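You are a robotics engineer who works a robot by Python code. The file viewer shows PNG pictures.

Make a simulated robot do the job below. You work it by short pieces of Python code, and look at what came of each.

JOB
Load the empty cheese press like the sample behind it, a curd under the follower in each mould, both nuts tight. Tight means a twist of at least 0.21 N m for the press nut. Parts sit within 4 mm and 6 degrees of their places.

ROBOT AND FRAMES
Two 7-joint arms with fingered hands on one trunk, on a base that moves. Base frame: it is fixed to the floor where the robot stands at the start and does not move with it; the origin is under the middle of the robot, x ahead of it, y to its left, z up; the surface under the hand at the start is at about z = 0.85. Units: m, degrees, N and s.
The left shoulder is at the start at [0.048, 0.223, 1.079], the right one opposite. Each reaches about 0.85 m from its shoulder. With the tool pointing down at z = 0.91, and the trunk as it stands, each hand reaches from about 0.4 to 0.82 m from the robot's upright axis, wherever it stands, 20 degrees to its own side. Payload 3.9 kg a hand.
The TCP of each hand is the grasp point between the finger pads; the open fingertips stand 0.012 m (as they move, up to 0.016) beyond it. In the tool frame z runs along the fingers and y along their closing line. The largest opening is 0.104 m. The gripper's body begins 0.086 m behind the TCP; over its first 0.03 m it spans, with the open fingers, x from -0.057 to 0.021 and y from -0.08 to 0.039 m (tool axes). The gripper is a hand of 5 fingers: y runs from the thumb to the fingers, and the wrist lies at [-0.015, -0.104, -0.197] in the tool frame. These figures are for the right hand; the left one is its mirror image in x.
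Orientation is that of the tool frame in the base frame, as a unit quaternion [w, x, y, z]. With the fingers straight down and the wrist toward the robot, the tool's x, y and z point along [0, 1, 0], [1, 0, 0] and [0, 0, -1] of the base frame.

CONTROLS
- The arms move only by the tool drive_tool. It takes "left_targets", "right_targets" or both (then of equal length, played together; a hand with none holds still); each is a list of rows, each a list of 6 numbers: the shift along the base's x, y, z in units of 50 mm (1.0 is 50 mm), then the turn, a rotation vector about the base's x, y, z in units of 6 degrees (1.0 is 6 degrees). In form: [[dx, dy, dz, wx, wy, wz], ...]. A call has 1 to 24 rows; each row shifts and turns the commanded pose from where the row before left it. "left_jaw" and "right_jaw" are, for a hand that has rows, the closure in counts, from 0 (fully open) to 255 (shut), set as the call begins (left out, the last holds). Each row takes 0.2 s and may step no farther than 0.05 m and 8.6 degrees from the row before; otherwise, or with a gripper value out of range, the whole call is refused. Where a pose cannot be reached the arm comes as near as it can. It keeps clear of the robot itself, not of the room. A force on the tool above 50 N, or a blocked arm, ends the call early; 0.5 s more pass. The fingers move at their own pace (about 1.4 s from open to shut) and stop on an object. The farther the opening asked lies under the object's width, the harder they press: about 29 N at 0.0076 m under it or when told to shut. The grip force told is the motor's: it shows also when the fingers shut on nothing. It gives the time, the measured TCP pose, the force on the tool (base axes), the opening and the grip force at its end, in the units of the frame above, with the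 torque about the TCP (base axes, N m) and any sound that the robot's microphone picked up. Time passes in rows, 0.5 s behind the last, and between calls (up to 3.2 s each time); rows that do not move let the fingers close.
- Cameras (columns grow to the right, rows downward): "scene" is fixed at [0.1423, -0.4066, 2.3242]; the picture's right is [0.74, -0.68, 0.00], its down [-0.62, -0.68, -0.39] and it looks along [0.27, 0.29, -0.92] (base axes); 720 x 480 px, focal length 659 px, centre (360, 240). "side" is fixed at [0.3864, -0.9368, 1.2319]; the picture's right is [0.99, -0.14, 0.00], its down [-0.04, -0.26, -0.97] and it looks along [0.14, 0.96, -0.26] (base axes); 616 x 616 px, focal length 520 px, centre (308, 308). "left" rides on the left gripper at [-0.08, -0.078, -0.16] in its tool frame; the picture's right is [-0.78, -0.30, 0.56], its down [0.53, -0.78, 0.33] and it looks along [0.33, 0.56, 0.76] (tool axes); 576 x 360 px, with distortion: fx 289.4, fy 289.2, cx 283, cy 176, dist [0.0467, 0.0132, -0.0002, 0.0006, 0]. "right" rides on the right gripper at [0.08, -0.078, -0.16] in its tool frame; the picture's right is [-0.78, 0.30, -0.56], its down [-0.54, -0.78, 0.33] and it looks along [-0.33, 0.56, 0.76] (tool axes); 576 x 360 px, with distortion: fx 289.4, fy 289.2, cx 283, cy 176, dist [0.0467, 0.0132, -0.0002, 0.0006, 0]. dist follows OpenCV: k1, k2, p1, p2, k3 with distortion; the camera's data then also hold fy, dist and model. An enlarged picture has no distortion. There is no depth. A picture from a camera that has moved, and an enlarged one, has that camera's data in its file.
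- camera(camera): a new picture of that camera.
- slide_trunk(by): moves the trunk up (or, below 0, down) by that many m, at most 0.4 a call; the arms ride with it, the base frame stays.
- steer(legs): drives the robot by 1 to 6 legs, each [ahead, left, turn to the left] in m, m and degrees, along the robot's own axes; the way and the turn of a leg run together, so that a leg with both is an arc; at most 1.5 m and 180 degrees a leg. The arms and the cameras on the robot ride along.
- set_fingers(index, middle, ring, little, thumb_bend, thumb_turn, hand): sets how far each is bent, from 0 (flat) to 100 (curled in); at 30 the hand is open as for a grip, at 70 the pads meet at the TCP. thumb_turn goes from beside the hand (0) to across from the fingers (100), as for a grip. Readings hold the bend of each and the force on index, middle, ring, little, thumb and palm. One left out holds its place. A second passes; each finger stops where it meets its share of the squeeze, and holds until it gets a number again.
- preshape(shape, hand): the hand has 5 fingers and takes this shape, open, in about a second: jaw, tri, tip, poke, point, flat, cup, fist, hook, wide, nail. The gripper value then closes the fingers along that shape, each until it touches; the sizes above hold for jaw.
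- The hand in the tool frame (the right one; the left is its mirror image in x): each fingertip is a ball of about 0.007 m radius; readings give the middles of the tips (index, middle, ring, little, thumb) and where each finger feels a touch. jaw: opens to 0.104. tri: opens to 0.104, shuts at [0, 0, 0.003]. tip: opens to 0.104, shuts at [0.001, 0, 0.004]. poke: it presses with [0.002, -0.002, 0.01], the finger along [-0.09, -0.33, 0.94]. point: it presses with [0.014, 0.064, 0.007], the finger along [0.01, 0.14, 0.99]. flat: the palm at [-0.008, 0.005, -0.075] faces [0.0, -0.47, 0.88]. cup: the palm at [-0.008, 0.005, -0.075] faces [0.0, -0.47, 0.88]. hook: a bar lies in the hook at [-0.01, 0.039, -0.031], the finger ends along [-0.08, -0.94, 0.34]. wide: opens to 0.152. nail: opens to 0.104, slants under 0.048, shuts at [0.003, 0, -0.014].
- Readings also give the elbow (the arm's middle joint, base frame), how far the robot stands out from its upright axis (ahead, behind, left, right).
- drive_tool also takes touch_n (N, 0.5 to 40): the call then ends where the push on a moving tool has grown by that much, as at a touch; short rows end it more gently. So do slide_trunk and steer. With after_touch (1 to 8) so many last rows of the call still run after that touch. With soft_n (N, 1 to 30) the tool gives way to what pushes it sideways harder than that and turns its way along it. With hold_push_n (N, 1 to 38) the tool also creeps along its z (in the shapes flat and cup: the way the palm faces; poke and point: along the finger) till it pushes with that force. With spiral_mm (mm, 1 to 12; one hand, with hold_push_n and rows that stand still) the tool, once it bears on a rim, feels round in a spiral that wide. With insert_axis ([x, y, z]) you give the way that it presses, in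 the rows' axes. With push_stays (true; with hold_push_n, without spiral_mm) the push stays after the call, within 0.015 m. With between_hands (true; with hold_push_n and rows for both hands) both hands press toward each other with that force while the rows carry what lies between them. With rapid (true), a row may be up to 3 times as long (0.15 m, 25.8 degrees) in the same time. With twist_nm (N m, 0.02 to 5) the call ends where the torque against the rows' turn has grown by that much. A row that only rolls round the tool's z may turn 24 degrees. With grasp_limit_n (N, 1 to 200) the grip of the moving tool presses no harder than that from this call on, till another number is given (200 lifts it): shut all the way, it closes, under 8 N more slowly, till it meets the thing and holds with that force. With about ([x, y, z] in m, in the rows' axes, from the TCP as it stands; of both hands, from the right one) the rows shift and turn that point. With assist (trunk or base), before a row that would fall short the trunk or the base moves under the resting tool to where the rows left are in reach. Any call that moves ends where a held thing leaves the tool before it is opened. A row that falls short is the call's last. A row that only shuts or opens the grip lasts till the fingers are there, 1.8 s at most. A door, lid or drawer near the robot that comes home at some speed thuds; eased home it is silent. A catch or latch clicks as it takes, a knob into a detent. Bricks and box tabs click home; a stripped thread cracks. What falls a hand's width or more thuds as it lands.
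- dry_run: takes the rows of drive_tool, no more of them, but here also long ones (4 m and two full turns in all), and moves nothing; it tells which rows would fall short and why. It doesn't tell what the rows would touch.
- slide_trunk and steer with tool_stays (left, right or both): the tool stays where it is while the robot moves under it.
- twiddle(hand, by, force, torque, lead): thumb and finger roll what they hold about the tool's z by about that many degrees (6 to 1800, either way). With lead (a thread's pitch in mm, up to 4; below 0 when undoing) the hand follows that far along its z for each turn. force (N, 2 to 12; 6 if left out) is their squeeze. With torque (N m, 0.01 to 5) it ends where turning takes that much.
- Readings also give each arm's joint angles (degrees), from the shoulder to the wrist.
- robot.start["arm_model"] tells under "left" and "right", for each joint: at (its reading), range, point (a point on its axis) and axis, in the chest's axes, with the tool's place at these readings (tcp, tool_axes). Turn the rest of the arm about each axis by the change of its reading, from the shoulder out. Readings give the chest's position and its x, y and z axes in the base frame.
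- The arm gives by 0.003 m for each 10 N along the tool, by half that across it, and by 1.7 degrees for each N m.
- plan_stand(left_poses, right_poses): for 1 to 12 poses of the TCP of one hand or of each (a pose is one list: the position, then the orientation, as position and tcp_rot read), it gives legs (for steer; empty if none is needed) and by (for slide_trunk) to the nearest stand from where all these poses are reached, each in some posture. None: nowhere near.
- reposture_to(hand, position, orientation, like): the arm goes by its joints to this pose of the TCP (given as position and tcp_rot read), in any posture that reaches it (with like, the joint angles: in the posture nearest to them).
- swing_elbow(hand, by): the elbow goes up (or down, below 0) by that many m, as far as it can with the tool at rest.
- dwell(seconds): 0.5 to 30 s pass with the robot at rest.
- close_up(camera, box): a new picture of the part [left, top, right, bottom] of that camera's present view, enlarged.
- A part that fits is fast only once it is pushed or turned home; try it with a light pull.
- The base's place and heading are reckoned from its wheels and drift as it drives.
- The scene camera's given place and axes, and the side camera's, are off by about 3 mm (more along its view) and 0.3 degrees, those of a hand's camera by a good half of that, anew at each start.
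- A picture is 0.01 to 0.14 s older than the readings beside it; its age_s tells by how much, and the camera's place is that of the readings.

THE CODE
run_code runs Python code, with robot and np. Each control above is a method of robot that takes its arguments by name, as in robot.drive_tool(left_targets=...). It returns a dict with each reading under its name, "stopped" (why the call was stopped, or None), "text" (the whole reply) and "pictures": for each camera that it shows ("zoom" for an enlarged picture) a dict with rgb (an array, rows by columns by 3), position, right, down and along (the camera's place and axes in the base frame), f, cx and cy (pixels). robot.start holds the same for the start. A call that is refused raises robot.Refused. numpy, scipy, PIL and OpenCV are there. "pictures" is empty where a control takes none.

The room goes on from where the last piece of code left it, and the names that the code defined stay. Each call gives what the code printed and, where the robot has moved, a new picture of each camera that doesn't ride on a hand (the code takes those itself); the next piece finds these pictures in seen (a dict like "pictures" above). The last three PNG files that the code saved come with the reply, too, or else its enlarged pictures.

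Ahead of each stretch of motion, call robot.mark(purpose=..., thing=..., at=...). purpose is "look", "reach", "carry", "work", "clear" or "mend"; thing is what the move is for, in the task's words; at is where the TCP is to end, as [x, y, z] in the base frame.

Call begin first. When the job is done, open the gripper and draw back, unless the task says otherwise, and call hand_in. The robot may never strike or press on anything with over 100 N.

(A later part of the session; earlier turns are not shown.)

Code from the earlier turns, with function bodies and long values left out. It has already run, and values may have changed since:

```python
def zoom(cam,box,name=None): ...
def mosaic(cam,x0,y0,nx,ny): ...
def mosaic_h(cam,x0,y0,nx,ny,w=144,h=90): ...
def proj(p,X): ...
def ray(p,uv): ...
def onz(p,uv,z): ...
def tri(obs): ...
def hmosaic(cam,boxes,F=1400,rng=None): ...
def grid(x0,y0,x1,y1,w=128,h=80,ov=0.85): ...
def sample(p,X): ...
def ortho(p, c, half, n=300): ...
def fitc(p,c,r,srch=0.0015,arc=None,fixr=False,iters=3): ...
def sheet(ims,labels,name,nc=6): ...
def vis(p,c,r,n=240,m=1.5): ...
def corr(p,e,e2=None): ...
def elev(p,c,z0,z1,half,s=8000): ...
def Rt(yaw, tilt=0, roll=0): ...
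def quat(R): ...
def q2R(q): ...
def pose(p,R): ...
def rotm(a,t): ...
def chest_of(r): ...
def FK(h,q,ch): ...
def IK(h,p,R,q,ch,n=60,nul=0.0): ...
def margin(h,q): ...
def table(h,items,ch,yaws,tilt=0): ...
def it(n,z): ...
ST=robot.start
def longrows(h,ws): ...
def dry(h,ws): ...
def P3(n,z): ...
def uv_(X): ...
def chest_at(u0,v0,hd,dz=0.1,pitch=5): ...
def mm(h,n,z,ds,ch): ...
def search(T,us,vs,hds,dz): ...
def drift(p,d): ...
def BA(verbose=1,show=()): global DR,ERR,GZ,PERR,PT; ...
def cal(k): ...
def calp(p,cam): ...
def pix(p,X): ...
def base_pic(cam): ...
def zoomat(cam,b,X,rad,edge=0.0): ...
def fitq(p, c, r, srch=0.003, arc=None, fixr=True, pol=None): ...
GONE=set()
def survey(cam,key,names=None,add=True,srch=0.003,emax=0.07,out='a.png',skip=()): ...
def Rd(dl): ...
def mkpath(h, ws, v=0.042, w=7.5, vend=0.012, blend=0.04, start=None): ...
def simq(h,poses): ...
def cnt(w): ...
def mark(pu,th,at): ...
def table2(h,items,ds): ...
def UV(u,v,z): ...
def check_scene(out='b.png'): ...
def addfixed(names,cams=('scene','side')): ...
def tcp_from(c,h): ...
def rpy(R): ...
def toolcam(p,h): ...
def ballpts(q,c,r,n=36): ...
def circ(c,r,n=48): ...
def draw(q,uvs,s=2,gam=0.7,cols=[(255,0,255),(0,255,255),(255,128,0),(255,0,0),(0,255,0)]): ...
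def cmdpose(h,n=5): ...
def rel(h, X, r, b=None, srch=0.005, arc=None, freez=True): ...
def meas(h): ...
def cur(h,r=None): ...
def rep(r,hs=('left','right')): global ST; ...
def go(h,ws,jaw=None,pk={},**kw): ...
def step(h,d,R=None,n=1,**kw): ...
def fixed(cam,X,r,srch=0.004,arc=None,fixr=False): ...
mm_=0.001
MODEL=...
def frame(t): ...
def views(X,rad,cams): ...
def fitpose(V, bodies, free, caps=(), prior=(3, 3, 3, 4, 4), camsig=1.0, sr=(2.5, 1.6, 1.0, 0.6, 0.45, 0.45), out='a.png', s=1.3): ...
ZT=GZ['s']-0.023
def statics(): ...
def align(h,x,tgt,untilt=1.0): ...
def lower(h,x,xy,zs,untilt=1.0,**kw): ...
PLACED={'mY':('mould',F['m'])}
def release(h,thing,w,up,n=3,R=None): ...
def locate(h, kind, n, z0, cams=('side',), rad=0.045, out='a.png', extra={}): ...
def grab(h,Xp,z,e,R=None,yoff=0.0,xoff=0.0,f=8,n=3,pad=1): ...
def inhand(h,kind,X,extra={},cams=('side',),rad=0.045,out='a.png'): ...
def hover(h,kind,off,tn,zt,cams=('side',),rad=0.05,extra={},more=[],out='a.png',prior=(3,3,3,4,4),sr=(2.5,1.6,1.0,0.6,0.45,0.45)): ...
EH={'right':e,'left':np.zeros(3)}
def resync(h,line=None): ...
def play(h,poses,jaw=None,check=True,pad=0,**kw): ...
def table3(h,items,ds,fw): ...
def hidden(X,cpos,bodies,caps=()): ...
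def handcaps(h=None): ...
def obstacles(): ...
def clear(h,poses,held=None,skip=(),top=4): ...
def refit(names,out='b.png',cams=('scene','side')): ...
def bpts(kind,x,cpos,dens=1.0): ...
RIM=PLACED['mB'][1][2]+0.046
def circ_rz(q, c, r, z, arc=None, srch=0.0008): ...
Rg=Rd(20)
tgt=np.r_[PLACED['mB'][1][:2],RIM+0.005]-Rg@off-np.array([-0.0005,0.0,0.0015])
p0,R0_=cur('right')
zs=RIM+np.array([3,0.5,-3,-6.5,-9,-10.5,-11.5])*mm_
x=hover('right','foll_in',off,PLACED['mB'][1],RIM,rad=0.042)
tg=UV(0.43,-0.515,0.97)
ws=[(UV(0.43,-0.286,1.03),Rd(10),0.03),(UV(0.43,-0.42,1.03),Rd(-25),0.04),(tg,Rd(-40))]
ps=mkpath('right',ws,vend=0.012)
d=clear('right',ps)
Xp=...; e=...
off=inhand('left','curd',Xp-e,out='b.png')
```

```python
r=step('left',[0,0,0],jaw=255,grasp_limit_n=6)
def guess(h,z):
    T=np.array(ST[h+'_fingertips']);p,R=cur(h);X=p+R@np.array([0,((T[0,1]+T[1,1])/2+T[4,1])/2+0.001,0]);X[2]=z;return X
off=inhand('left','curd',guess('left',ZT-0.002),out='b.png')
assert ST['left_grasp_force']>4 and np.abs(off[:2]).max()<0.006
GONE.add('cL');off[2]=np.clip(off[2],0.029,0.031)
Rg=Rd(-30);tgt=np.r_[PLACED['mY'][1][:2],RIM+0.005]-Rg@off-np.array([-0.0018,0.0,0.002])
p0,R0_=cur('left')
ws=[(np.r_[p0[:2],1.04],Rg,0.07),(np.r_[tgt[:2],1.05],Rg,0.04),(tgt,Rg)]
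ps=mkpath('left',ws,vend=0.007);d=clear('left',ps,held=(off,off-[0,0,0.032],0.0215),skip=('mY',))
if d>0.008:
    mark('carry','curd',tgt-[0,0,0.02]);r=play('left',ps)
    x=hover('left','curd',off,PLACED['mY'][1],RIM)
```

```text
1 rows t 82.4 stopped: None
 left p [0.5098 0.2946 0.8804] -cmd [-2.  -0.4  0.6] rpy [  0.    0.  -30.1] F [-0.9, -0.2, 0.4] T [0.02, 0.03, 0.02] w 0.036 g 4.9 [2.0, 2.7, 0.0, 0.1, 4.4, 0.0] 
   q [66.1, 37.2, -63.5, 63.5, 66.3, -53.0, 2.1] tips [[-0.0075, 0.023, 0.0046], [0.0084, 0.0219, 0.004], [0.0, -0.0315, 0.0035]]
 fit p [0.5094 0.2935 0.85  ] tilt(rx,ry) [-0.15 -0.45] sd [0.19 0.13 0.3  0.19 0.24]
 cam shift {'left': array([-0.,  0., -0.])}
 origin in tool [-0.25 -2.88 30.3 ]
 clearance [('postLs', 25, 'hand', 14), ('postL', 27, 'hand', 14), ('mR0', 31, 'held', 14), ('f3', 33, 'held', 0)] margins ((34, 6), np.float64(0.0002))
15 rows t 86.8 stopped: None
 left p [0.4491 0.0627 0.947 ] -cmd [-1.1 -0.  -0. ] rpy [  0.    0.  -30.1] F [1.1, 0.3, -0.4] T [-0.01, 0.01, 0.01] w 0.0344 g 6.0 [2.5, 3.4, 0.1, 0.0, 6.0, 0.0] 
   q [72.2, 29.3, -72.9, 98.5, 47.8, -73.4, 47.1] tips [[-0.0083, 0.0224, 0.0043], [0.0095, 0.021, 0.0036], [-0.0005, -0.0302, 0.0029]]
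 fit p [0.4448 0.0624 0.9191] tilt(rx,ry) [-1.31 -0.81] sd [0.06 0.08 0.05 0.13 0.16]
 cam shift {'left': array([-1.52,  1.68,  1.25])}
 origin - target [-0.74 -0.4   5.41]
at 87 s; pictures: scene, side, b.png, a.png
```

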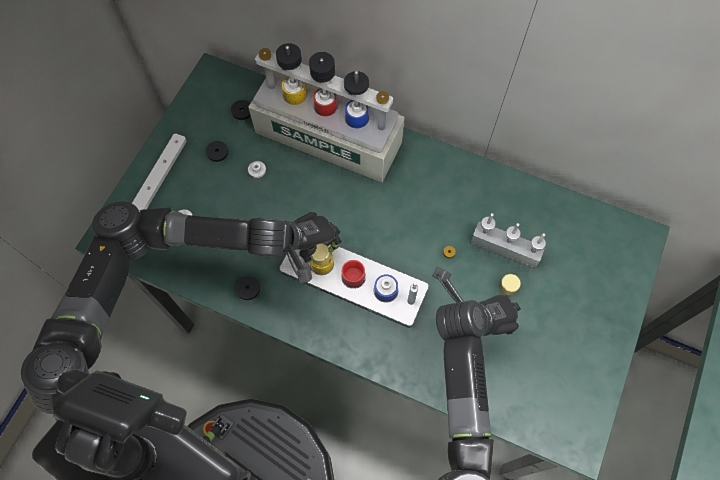

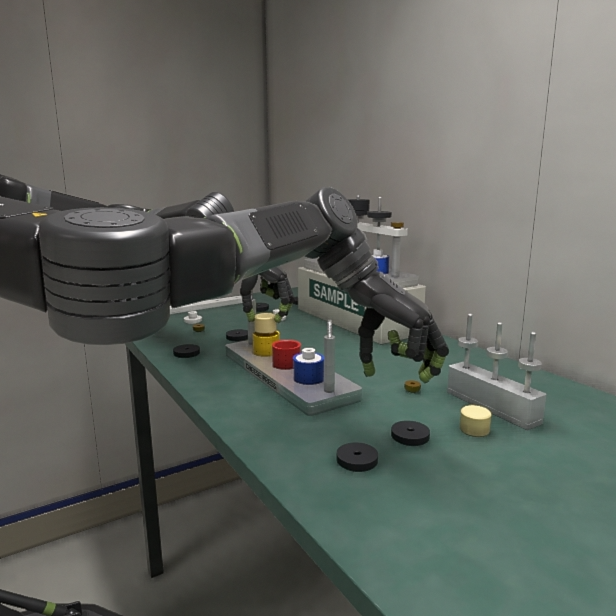

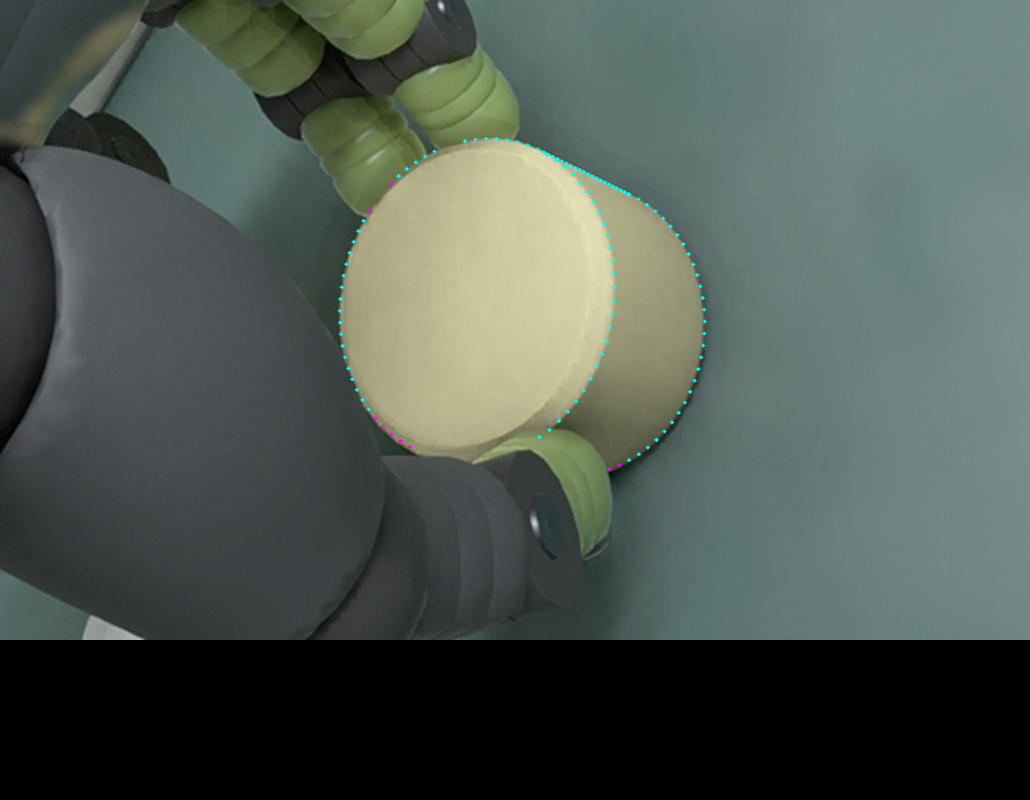

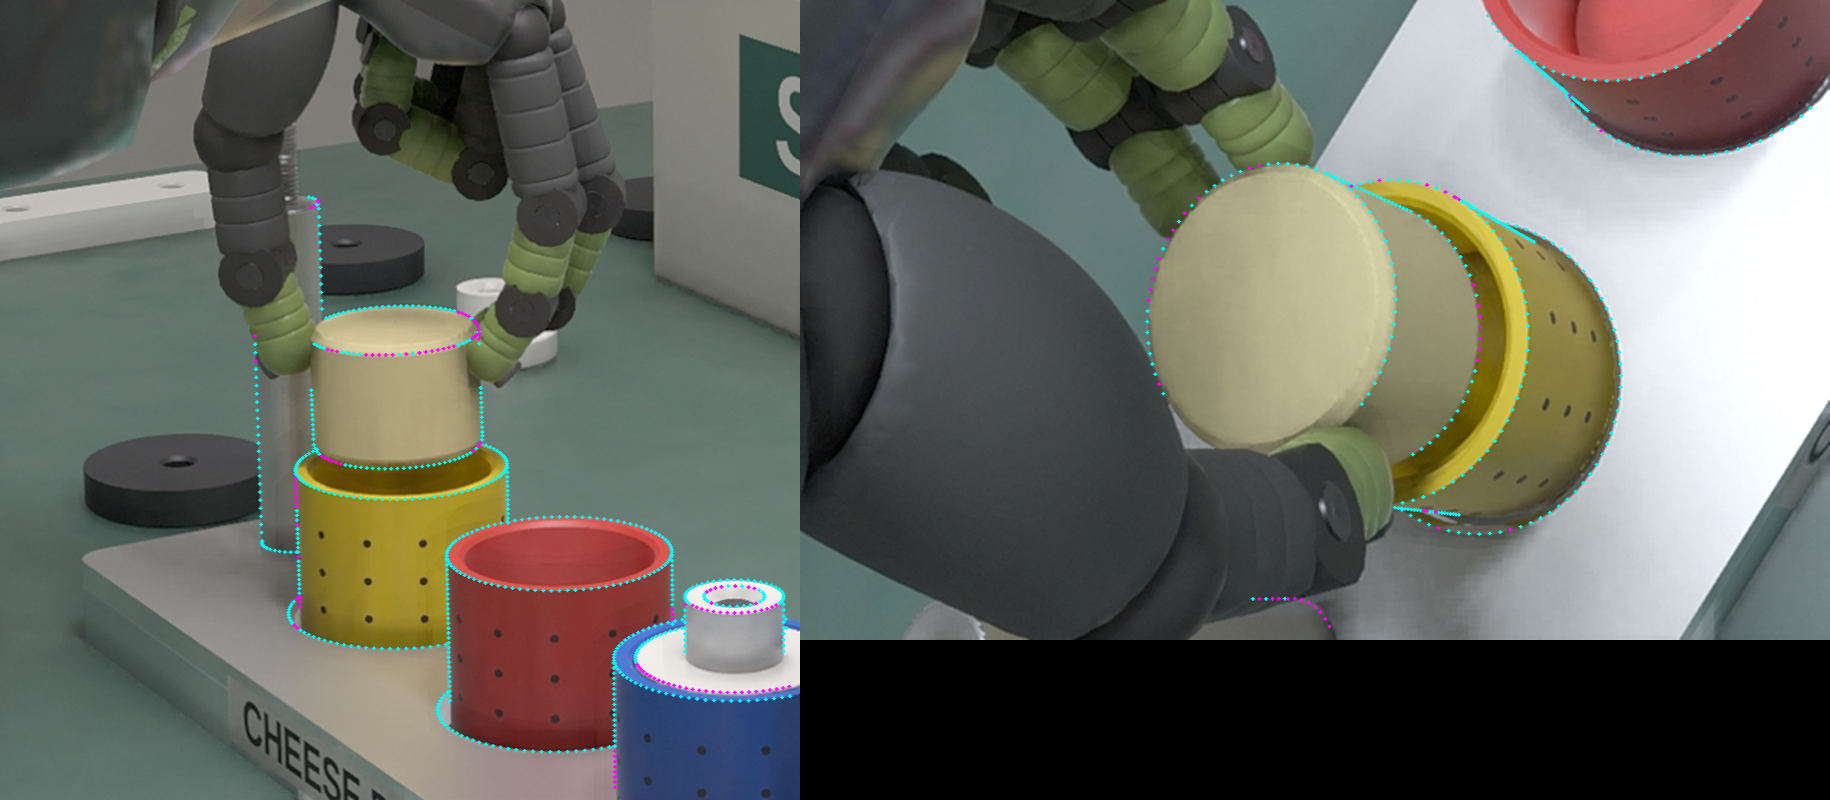

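```python
zs=RIM+np.array([2,-2,-7,-11.5,-14.5,-16])*mm_
r=lower('left',x,PLACED['mY'][1][:3]-[0.0002,0.0002,0],zs,touch_n=3,untilt=0.7)
x=hover('left','curd',off,PLACED['mY'][1],RIM)
```

```text
6 rows t 88.3 stopped: None
 left p [0.4504 0.0634 0.9267] -cmd [-0.7  0.9  1.1] rpy [  0.93   0.7  -30.09] F [-1.1, 0.9, -0.9] T [0.01, 0.01, -0.02] w 0.0344 g 6.2 [2.5, 3.4, 0.0, 0.0, 5.9, 0.0] 
   q [70.6, 28.5, -74.1, 97.0, 45.7, -72.3, 46.9] tips [[-0.0083, 0.0224, 0.0043], [0.0095, 0.021, 0.0036], [-0.0005, -0.0302, 0.0029]]
 fit p [0.4454 0.063  0.898 ] tilt(rx,ry) [-0.62  0.22] sd [0.13 0.1  0.05 0.13 0.2 ]
 cam shift {'left': array([-1.42,  0.78,  0.65])}
 origin - target [ -0.14   0.17 -15.76]
at 88 s; pictures: scene, side, a.png
```

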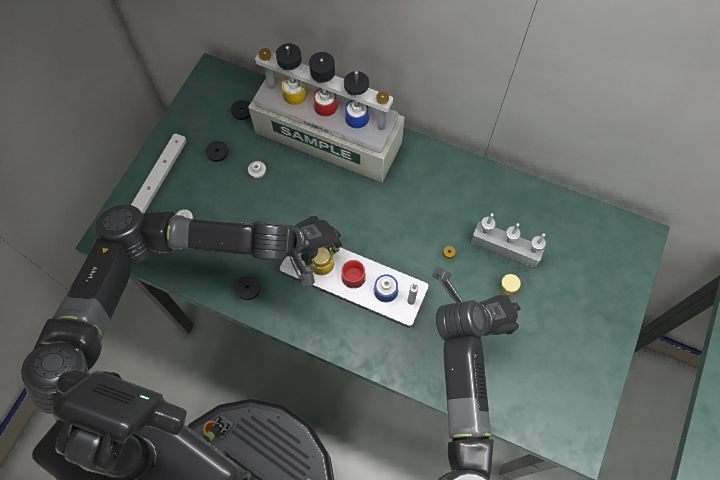

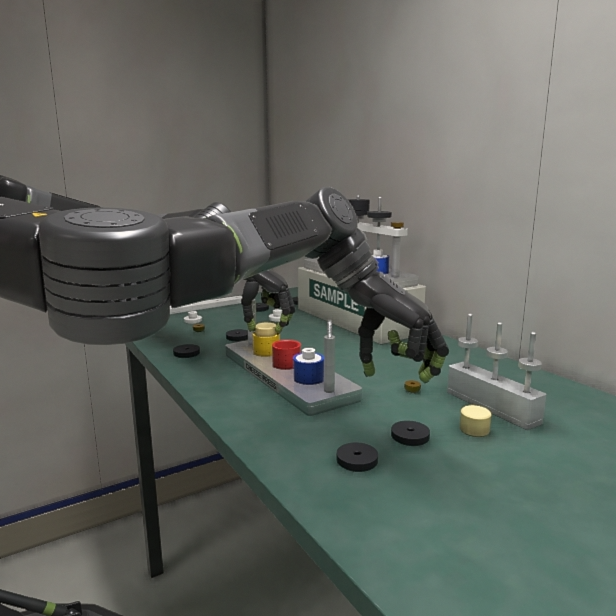

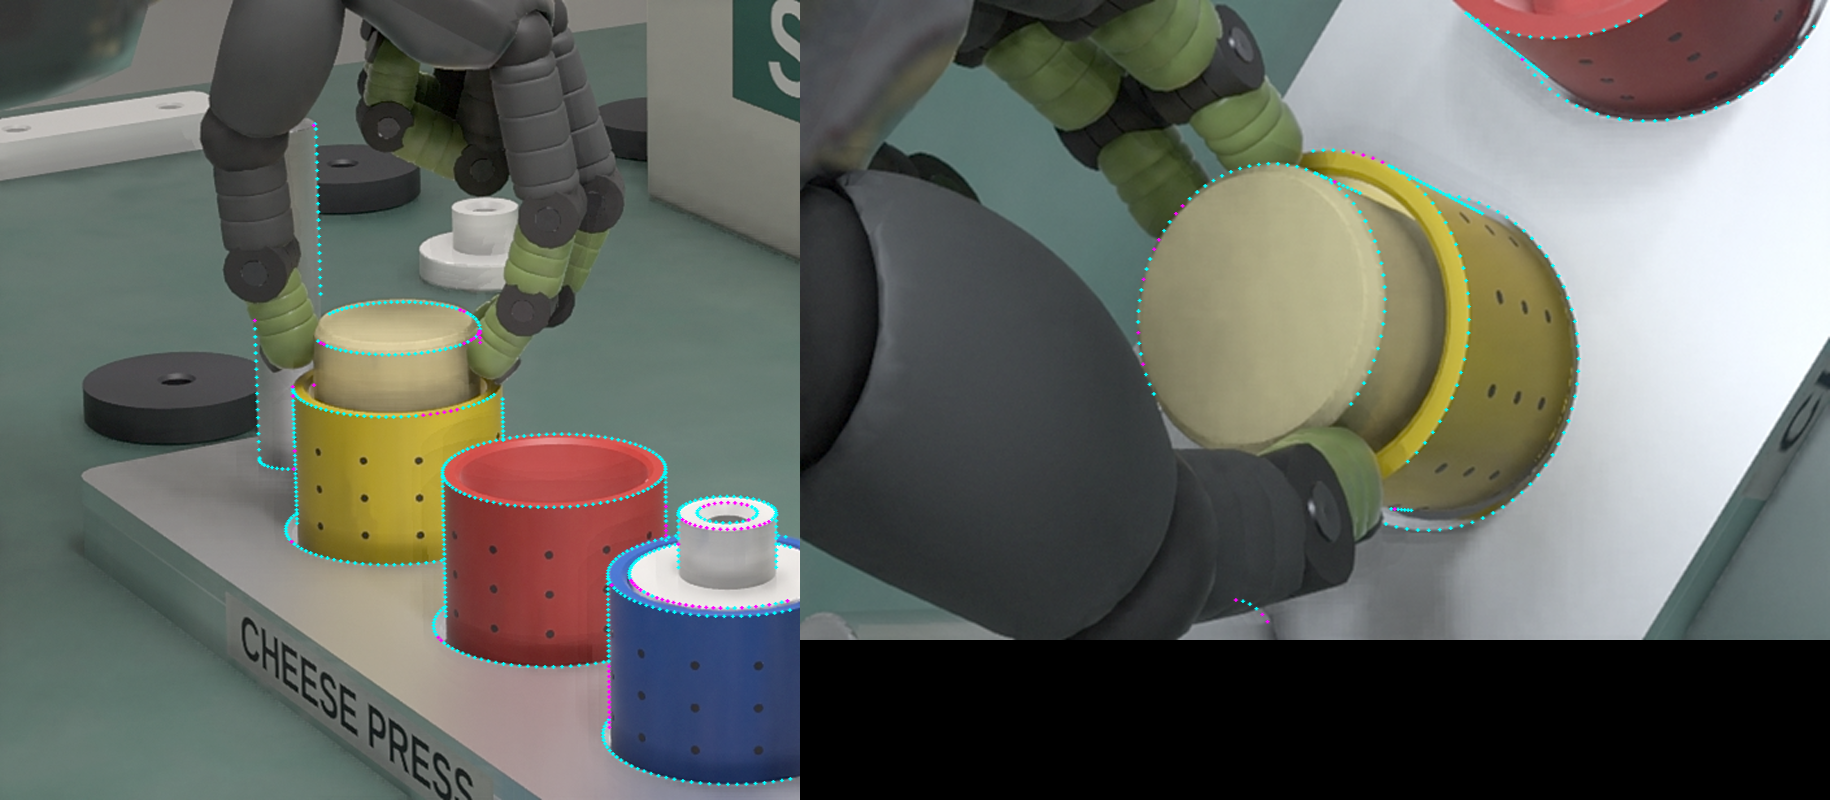

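```python
r=release('left','curd',0.056,0.025,n=2)
Rg=Rd(-35);tg=P3('f2',ZT+0.052)-np.array([-0.0015,0.0,0.002])
p0,R0_=cur('left')
ws=[(np.r_[p0[:2],1.035],Rd(-30),0.035),(UV(0.42,0.05,1.02),Rg,0.06),(tg+[0,0,0.045],Rg,0.03),(tg,Rg)]
ps=mkpath('left',ws,vend=0.008);d=clear('left',ps)
if d>0.008:
    mark('reach','follower',P3('f2',ZT+0.0243));r=play('left',ps,jaw=cnt(0.040))
    refit(['mY','mB','fB'],out='b.png')
    Xp,e=locate('left','foll','f2',ZT,cams=('scene',),rad=0.035)
```

```text
3 rows t 90.3 stopped: None
 left p [0.4518 0.0626 0.9527] -cmd [0.7 0.1 2.1] rpy [  0.93   0.7  -30.09] F [-0.3, 0.1, 0.1] T [0.01, 0.01, 0.01] w 0.0557 g 0.0 [0.1, 0.0, 0.1, 0.1, 0.0, 0.0] 
   q [73.1, 28.5, -73.6, 97.8, 48.1, -74.3, 46.9] tips [[-0.0093, 0.0347, 0.0041], [0.0097, 0.035, 0.0031], [-0.0002, -0.0365, 0.0031]]
 clearance [('f2', 17, 'hand', 14), ('postLs', 21, 'hand', 4), ('postL', 34, 'hand', 0), ('mY0', 34, 'hand', 0)] margins ((32, 4), np.float64(0.0001))
15 rows t 94.2 stopped: None
 left p [0.2779 0.3868 0.9019] -cmd [-0.4  0.5  0.1] rpy [ -0.07  -0.09 -35.06] F [0.6, 0.4, 0.2] T [0.0, -0.03, -0.01] w 0.0396 g 0.1 [0.0, 0.0, 0.1, 0.1, 0.0, 0.1] 
   q [51.4, 82.4, -63.2, 102.7, 87.0, -41.5, -7.6] tips [[-0.009, 0.0272, 0.004], [0.0077, 0.0267, 0.0033], [-0.0002, -0.0272, 0.0028]]
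 fit mY [0.4455 0.063  0.8677] tilt(rx,ry) [ 0.1  -0.09] sd [0.05 0.06 0.03 0.05 0.06]
 fit mB [ 0.5098 -0.0872  0.8678] tilt(rx,ry) [0.12 0.03] sd [0.05 0.05 0.03 0.06 0.06]
 fit fB [ 0.5097 -0.0868  0.9037] tilt(rx,ry) [ 0.57 -0.17] sd [0.03 0.04 0.03 0.09 0.09]
 cam shift {}
 fit p [0.2769 0.3863 0.8518] tilt(rx,ry) [ 0. -0.] sd [0.03 0.07 0.1  0.01 0.01]
 cam shift {'left': array([-1.93,  1.9 , -0.25])}
 part moved [0.06 0.05 0.01] true TCP [0.2765 0.3868 0.902 ] -cmd [-1.79  0.51  0.22] rpy [ -0.27  -0.02 -35.18]
at 94 s; pictures: scene, side, a.png
```

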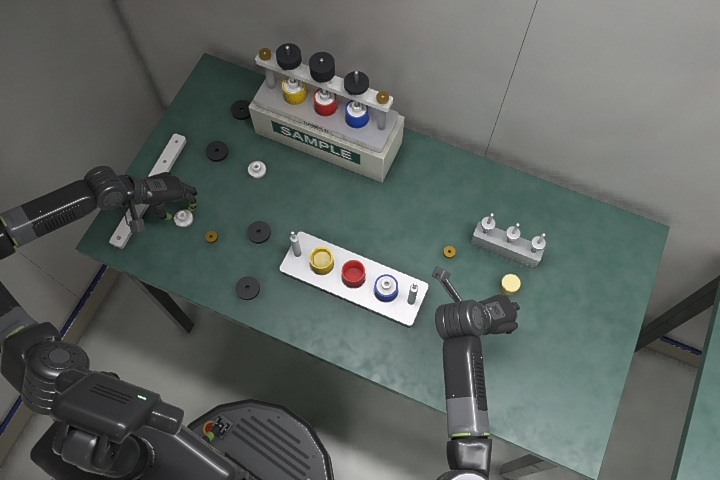

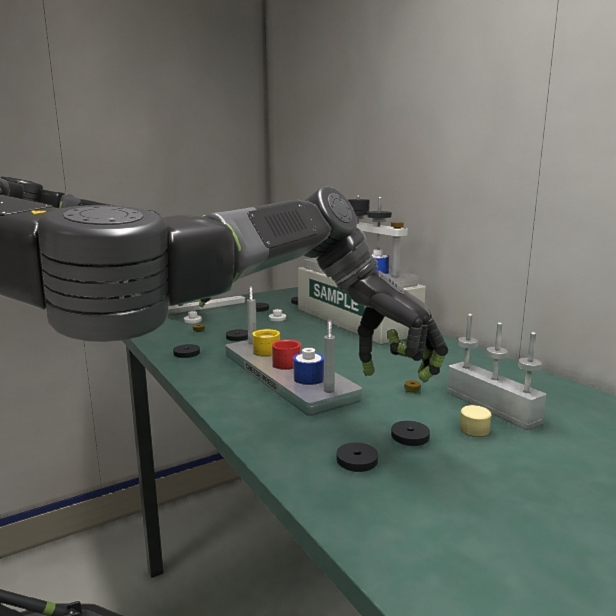

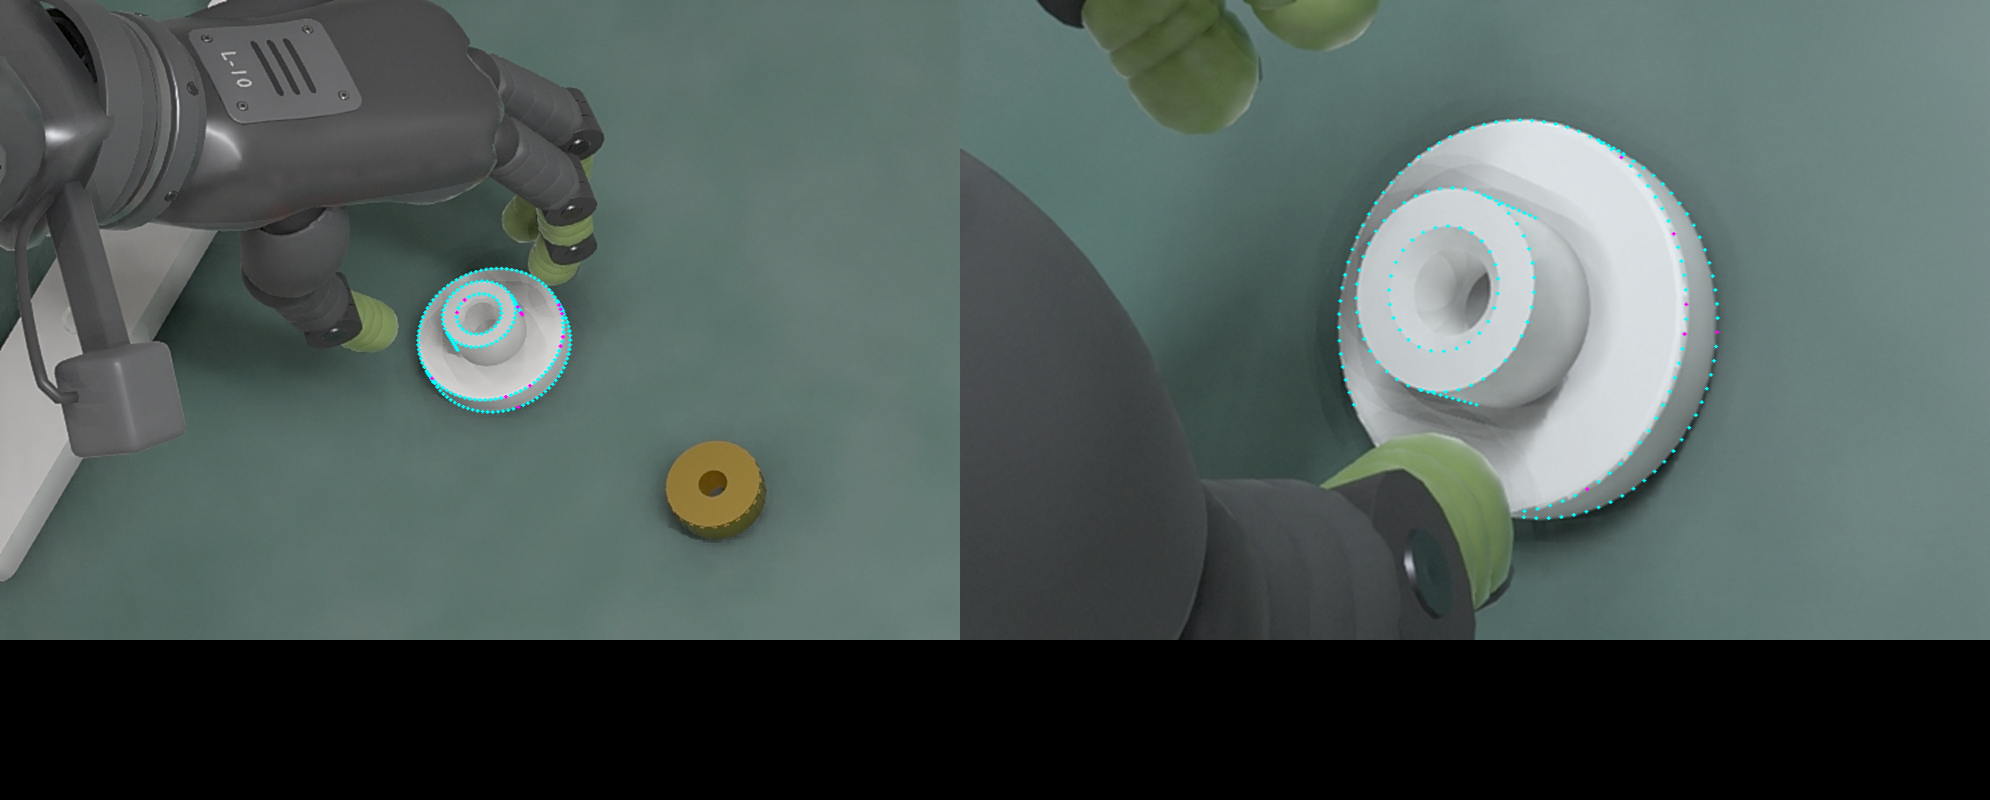

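```python
EH['left']=e
r=grab('left',Xp,ZT+0.0238,e+[0,0,0.0005],yoff=0.0,f=9)
off=inhand('left','foll',guess('left',ZT-0.001),rad=0.035)
V=views(PLACED['mY'][1][:3]+[0,0,0.035],0.04,['scene','side'])
F,cs=fitpose(V,{**statics(),**PLACED,'c':('curd',PLACED['mY'][1][:3]+[0,0,0.004])},['mY'],handcaps(),prior=(1,1,1,1,1),out='b.png')
```

```text
3 rows t 95.2 stopped: None
 left p [0.2782 0.3853 0.8759] -cmd [-0.5 -0.5  1. ] rpy [ -0.07  -0.09 -35.06] F [0.0, -0.6, 0.0] T [0.03, -0.01, 0.0] w 0.0396 g 0.0 [0.1, 0.0, 0.0, 0.0, 0.0, 0.0] 
   q [49.0, 80.8, -64.4, 100.9, 85.6, -38.2, -7.9] tips [[-0.009, 0.0272, 0.004], [0.0077, 0.0267, 0.0033], [-0.0002, -0.0272, 0.0028]]
1 rows t 96.7 stopped: None
 left p [0.2781 0.3854 0.8764] -cmd [-0.6 -0.4  1.5] rpy [ -0.07  -0.09 -35.06] F [0.6, 1.0, 0.5] T [0.01, 0.03, -0.01] w 0.011 g 6.0 [2.1, 4.5, 0.1, 0.0, 6.3, 0.0] 
   q [49.0, 80.8, -64.4, 101.0, 85.5, -38.2, -7.9] tips [[-0.0088, 0.0121, 0.0035], [0.009, 0.0131, 0.0051], [-0.0004, -0.0169, 0.0037]]
 fit p [0.2776 0.3862 0.8525] tilt(rx,ry) [ 0.08 -0.32] sd [0.17 0.11 0.3  0.24 0.32]
 cam shift {'left': array([-0., -0., -0.])}
 origin in tool [ 0.85 -1.78 24.19]
 fit mY [0.4456 0.063  0.8677] tilt(rx,ry) [ 0.14 -0.1 ] sd [0.07 0.09 0.04 0.08 0.09]
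 cam shift {}
at 97 s; pictures: scene, side, a.png, b.png
```

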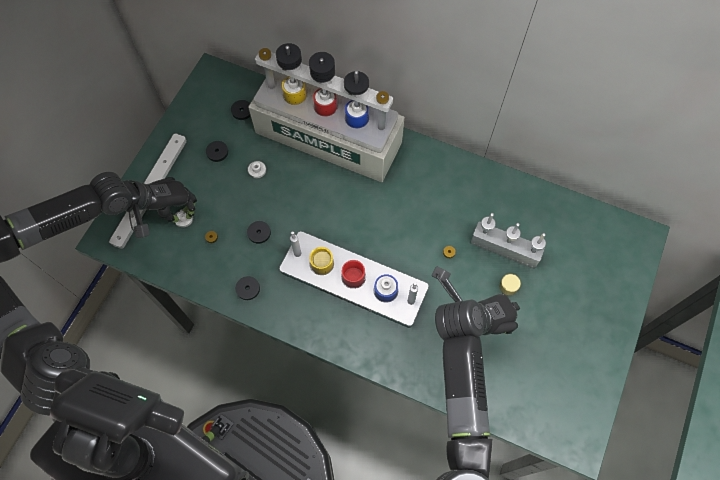

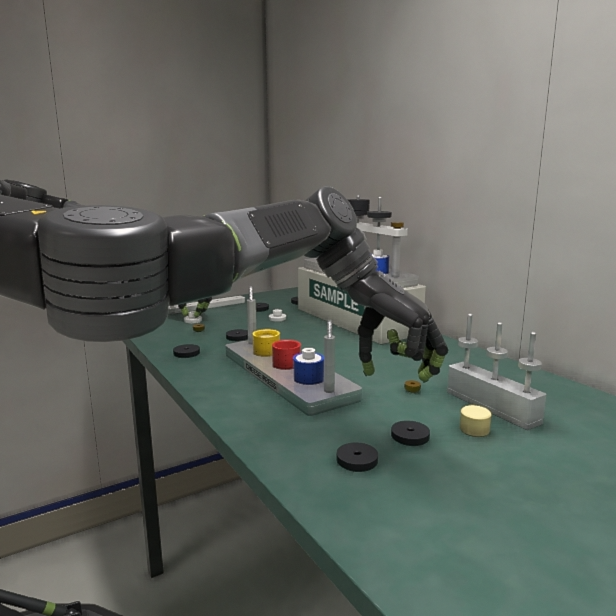

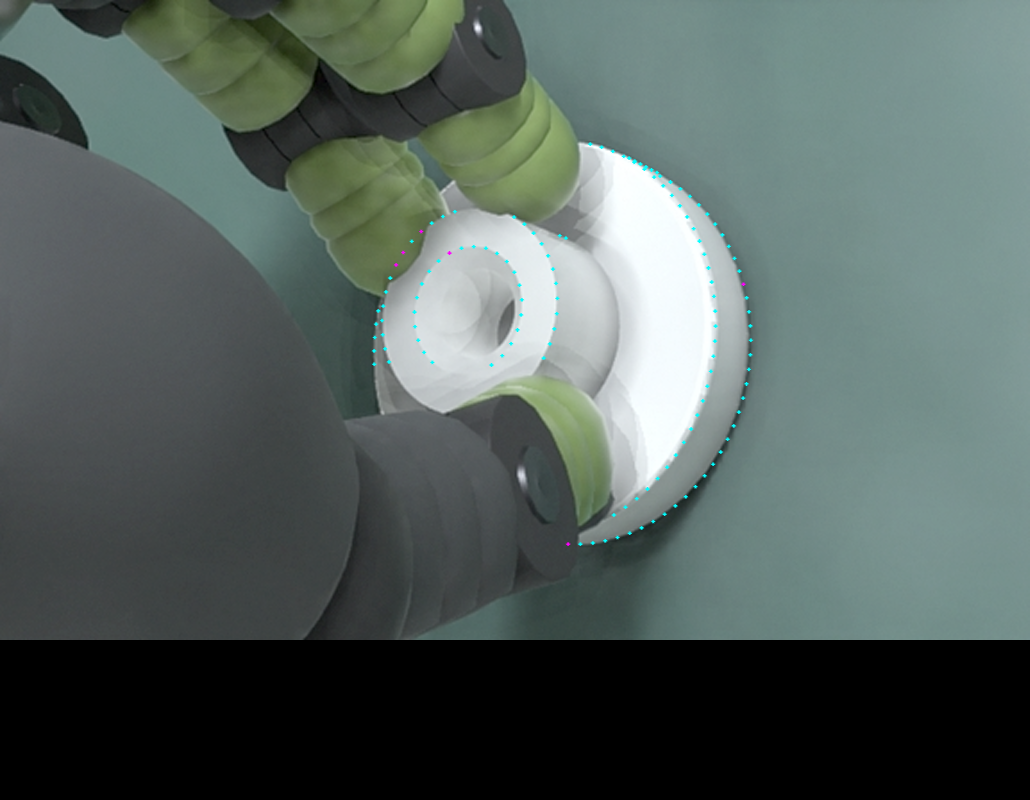

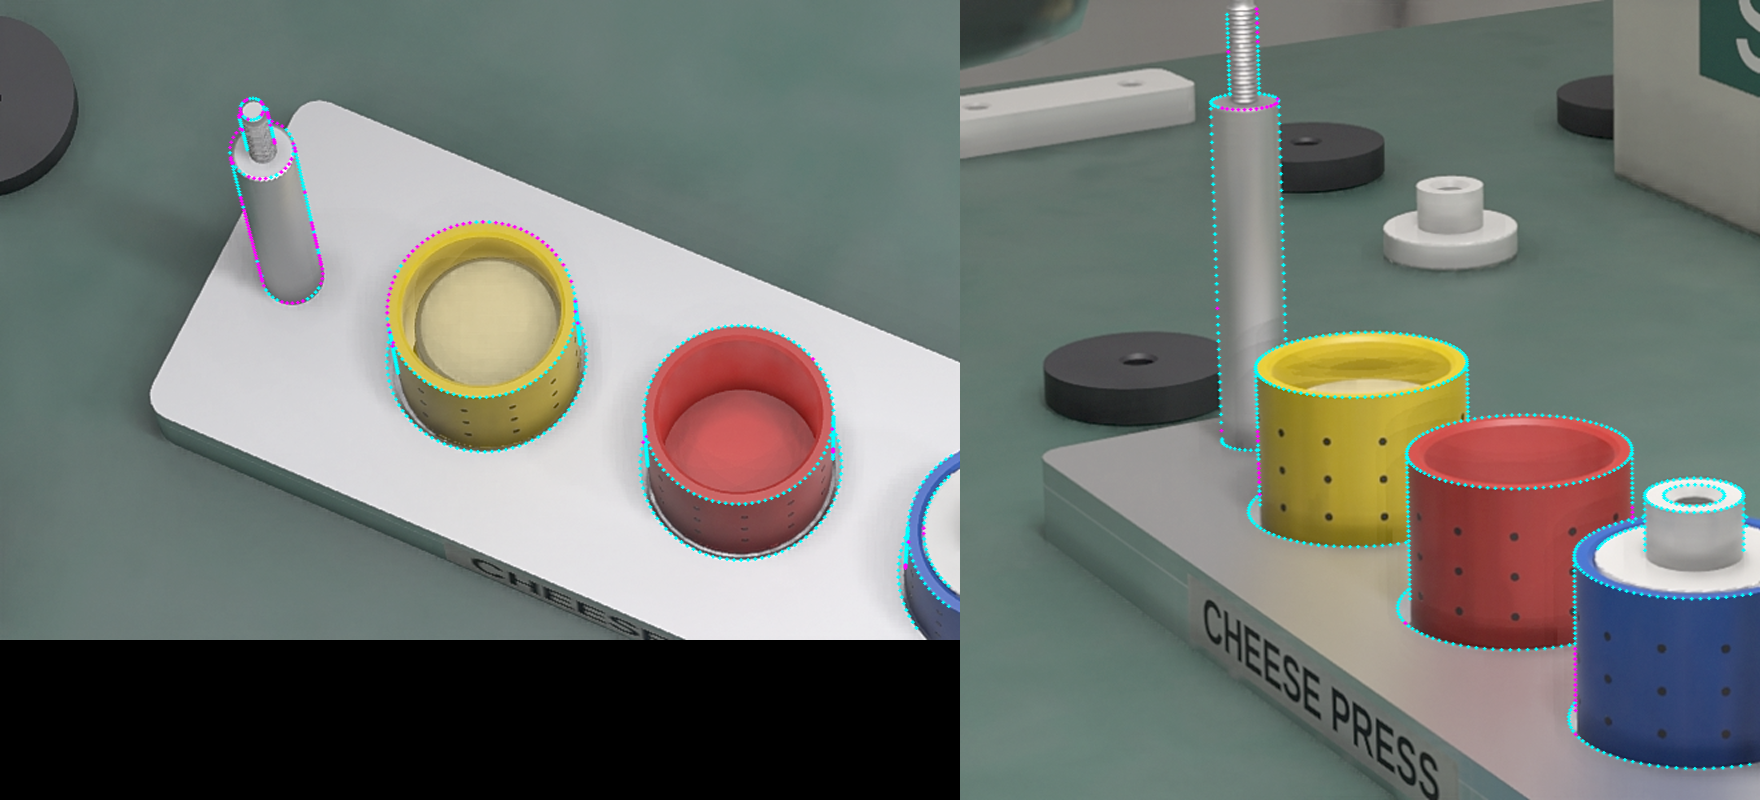

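```python
GONE.add('f2')
Rg=Rd(-30);tgt=np.r_[PLACED['mY'][1][:2],RIM+0.005]-Rg@off-np.array([-0.0018,0.0,0.002])
p0,R0_=cur('left')
ws=[(np.r_[p0[:2],0.96],R0_,0.05),(UV(0.425,0.03,1.045),Rg,0.06),(np.r_[tgt[:2],1.045],Rg,0.035),(tgt,Rg)]
ps=mkpath('left',ws,vend=0.007);d=clear('left',ps,held=(off,off-[0,0,0.01],0.0222),skip=('mY',))
if d>0.008:
    mark('carry','follower',tgt-[0,0,0.015]);r=play('left',ps)
    x=hover('left','foll',off,PLACED['mY'][1],RIM,rad=0.042,cams=('side','scene'),sr=(3,2.5,1.6,1.0,0.6,0.45,0.45))
```

```text
clearance [('postLs', 21, 'held', 11), ('postL', 22, 'hand', 16), ('mR0', 31, 'held', 16), ('base', 42, 'held', 16)] margins ((32, 4), np.float64(0.0002))
17 rows t 101.3 stopped: None
 left p [0.4475 0.0616 0.9422] -cmd [-1.5 -0.3  1.3] rpy [ -0.08  -0.09 -29.77] F [0.1, -0.1, -0.5] T [0.03, 0.02, 0.01] w 0.0113 g 8.4 [4.9, 7.7, 0.0, 0.1, 9.1, 0.0] 
   q [71.0, 29.1, -72.7, 98.6, 46.3, -73.2, 47.6] tips [[-0.0097, 0.0111, 0.0041], [0.009, 0.0131, 0.0051], [0.0013, -0.0161, 0.0033]]
 fit p [0.4466 0.0627 0.9173] tilt(rx,ry) [-1.27  1.05] sd [0.05 0.05 0.04 0.15 0.15]
 cam shift {'left': array([-1.14, -0.2 ,  0.92])}
 origin - target [ 1.11 -0.3   3.62]
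at 101 s; pictures: scene, side, a.png
```

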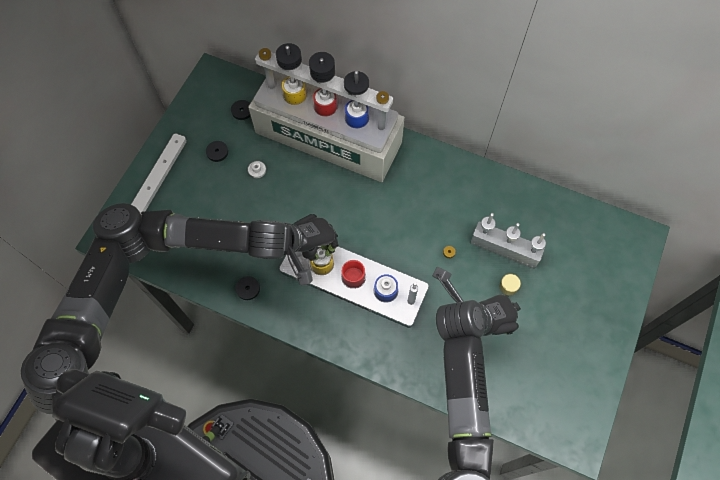

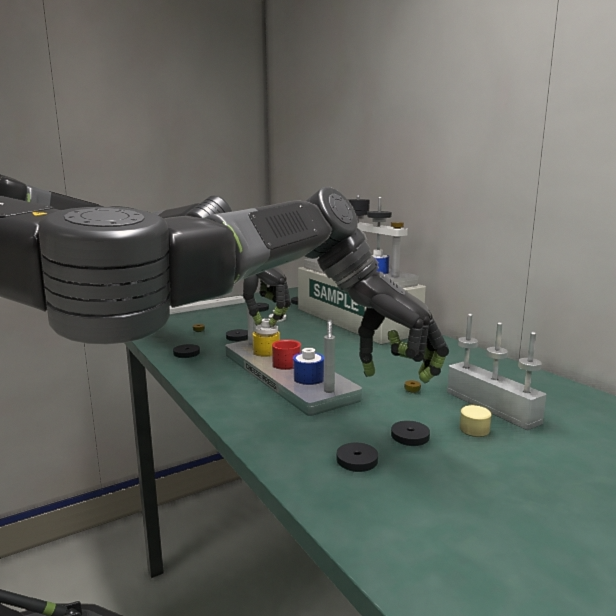

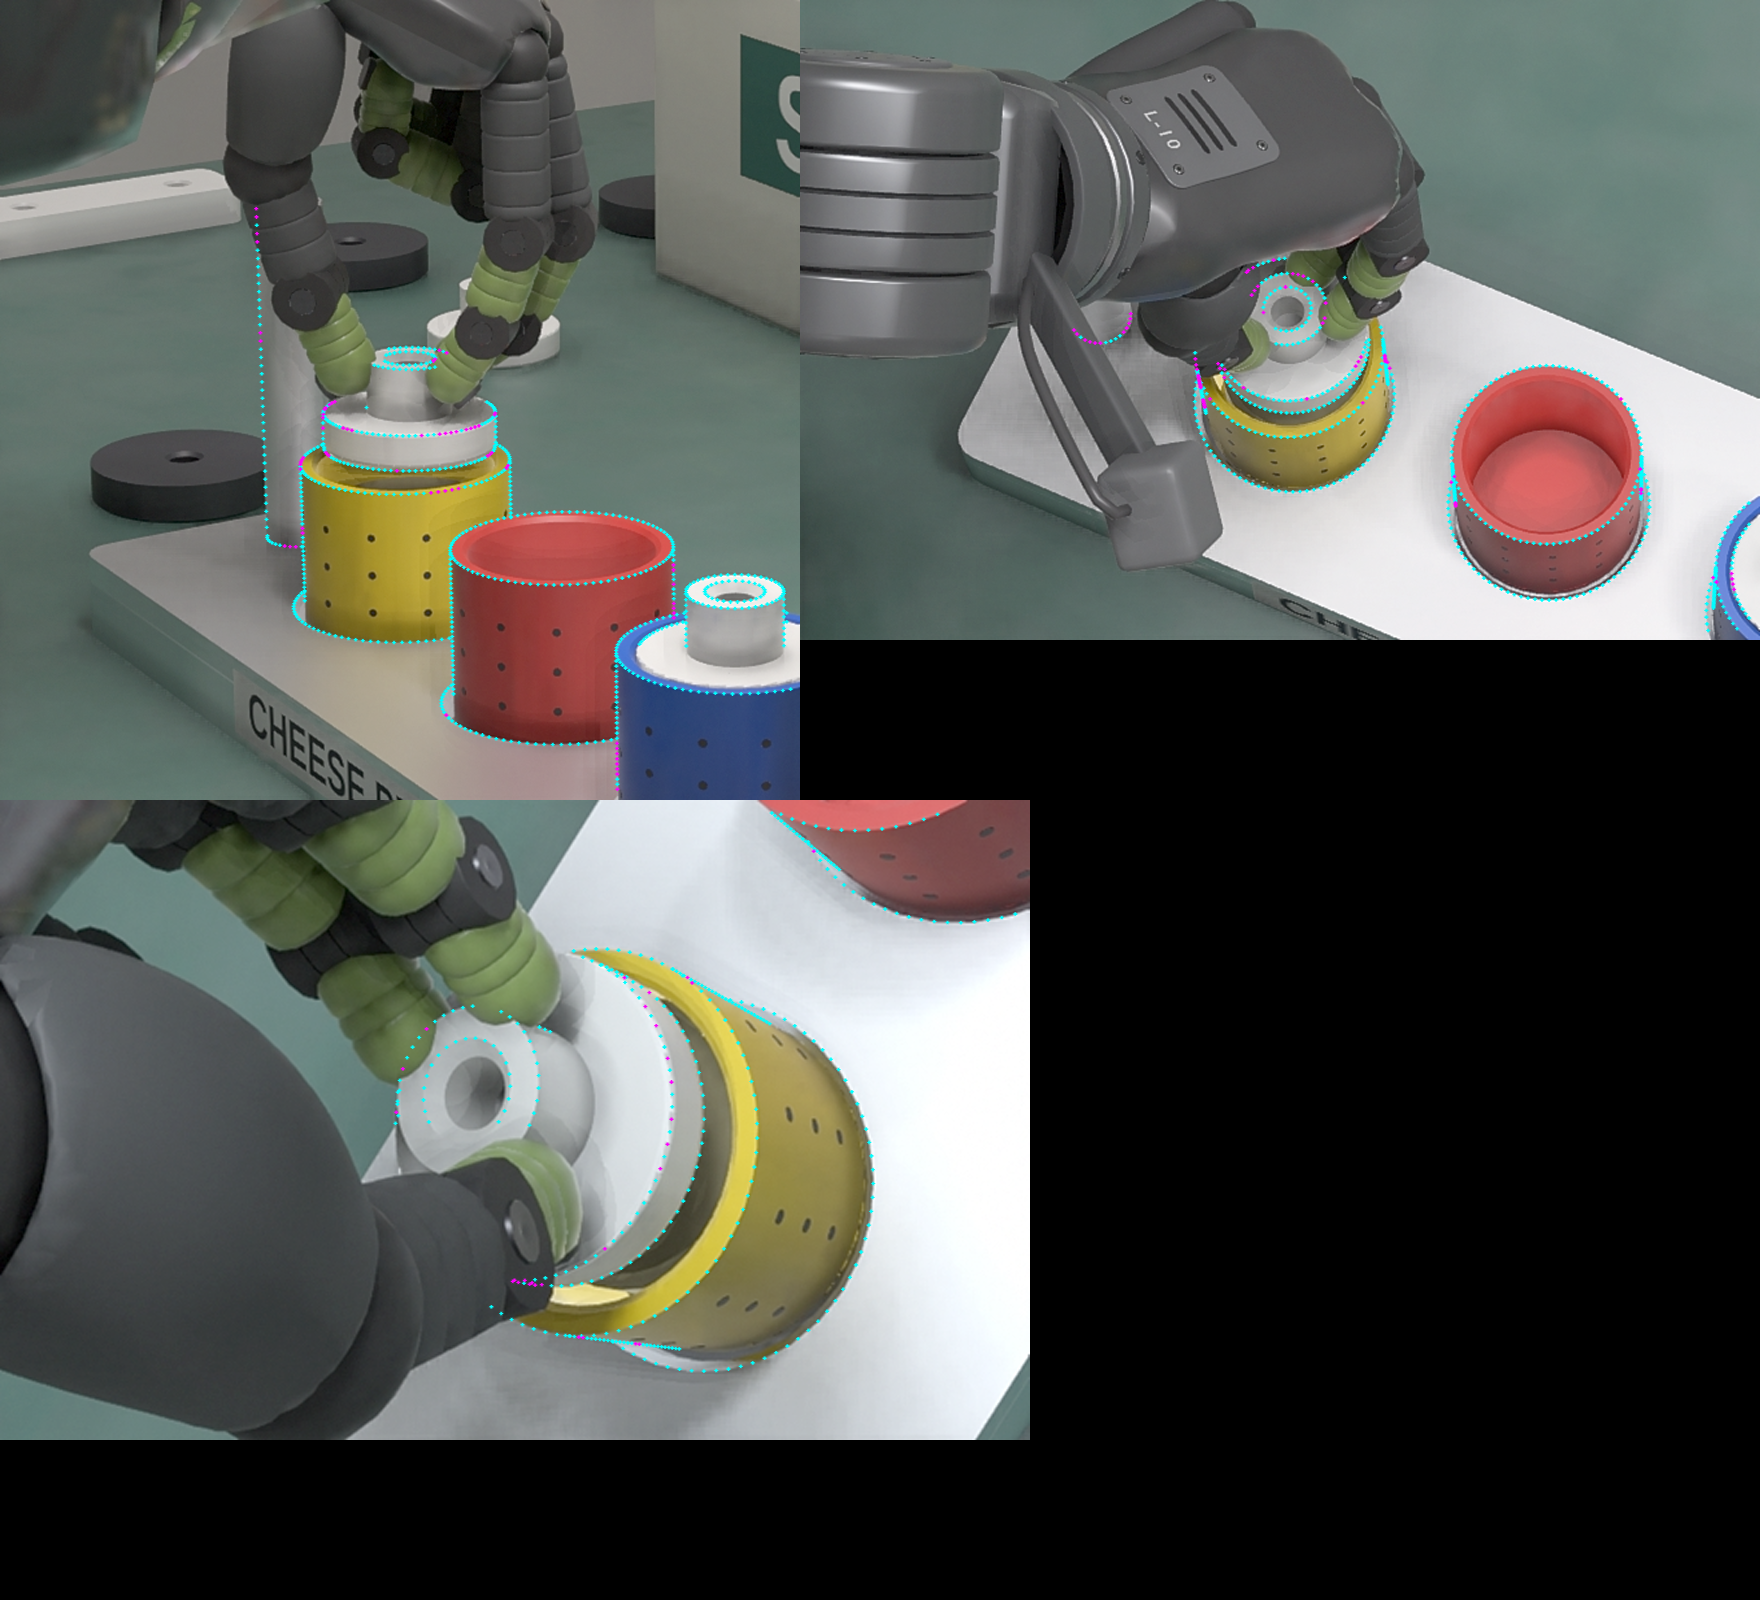

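```python
zs=RIM+np.array([3,0.5,-3,-6.5,-9,-10.3,-11])*mm_
r=lower('left',x,PLACED['mY'][1][:3]+[-0.0001,-0.0001,0],zs,touch_n=3,untilt=0.8)
x=hover('left','foll_in',off,PLACED['mY'][1],RIM,rad=0.042)
```

```text
7 rows t 103.0 stopped: None
 left p [0.4469 0.0605 0.9268] -cmd [-0.6 -1.2  0.5] rpy [  0.77  -0.69 -29.94] F [-0.2, -0.2, 0.0] T [-0.01, -0.02, 0.0] w 0.0113 g 9.4 [5.0, 8.3, 0.0, 0.0, 9.3, 0.0] 
   q [70.7, 29.2, -74.9, 98.9, 44.3, -71.7, 49.1] tips [[-0.0097, 0.0111, 0.0041], [0.0084, 0.0128, 0.0038], [0.0013, -0.0161, 0.0033]]
 fit p [0.4433 0.0635 0.9034] tilt(rx,ry) [-0.66  1.87] sd [0.1  0.15 0.08 0.26 0.3 ]
 cam shift {'left': array([-1.81,  1.16,  0.62])}
 origin - target [ -2.24   0.56 -10.3 ]
at 103 s; pictures: scene, side, a.png
```

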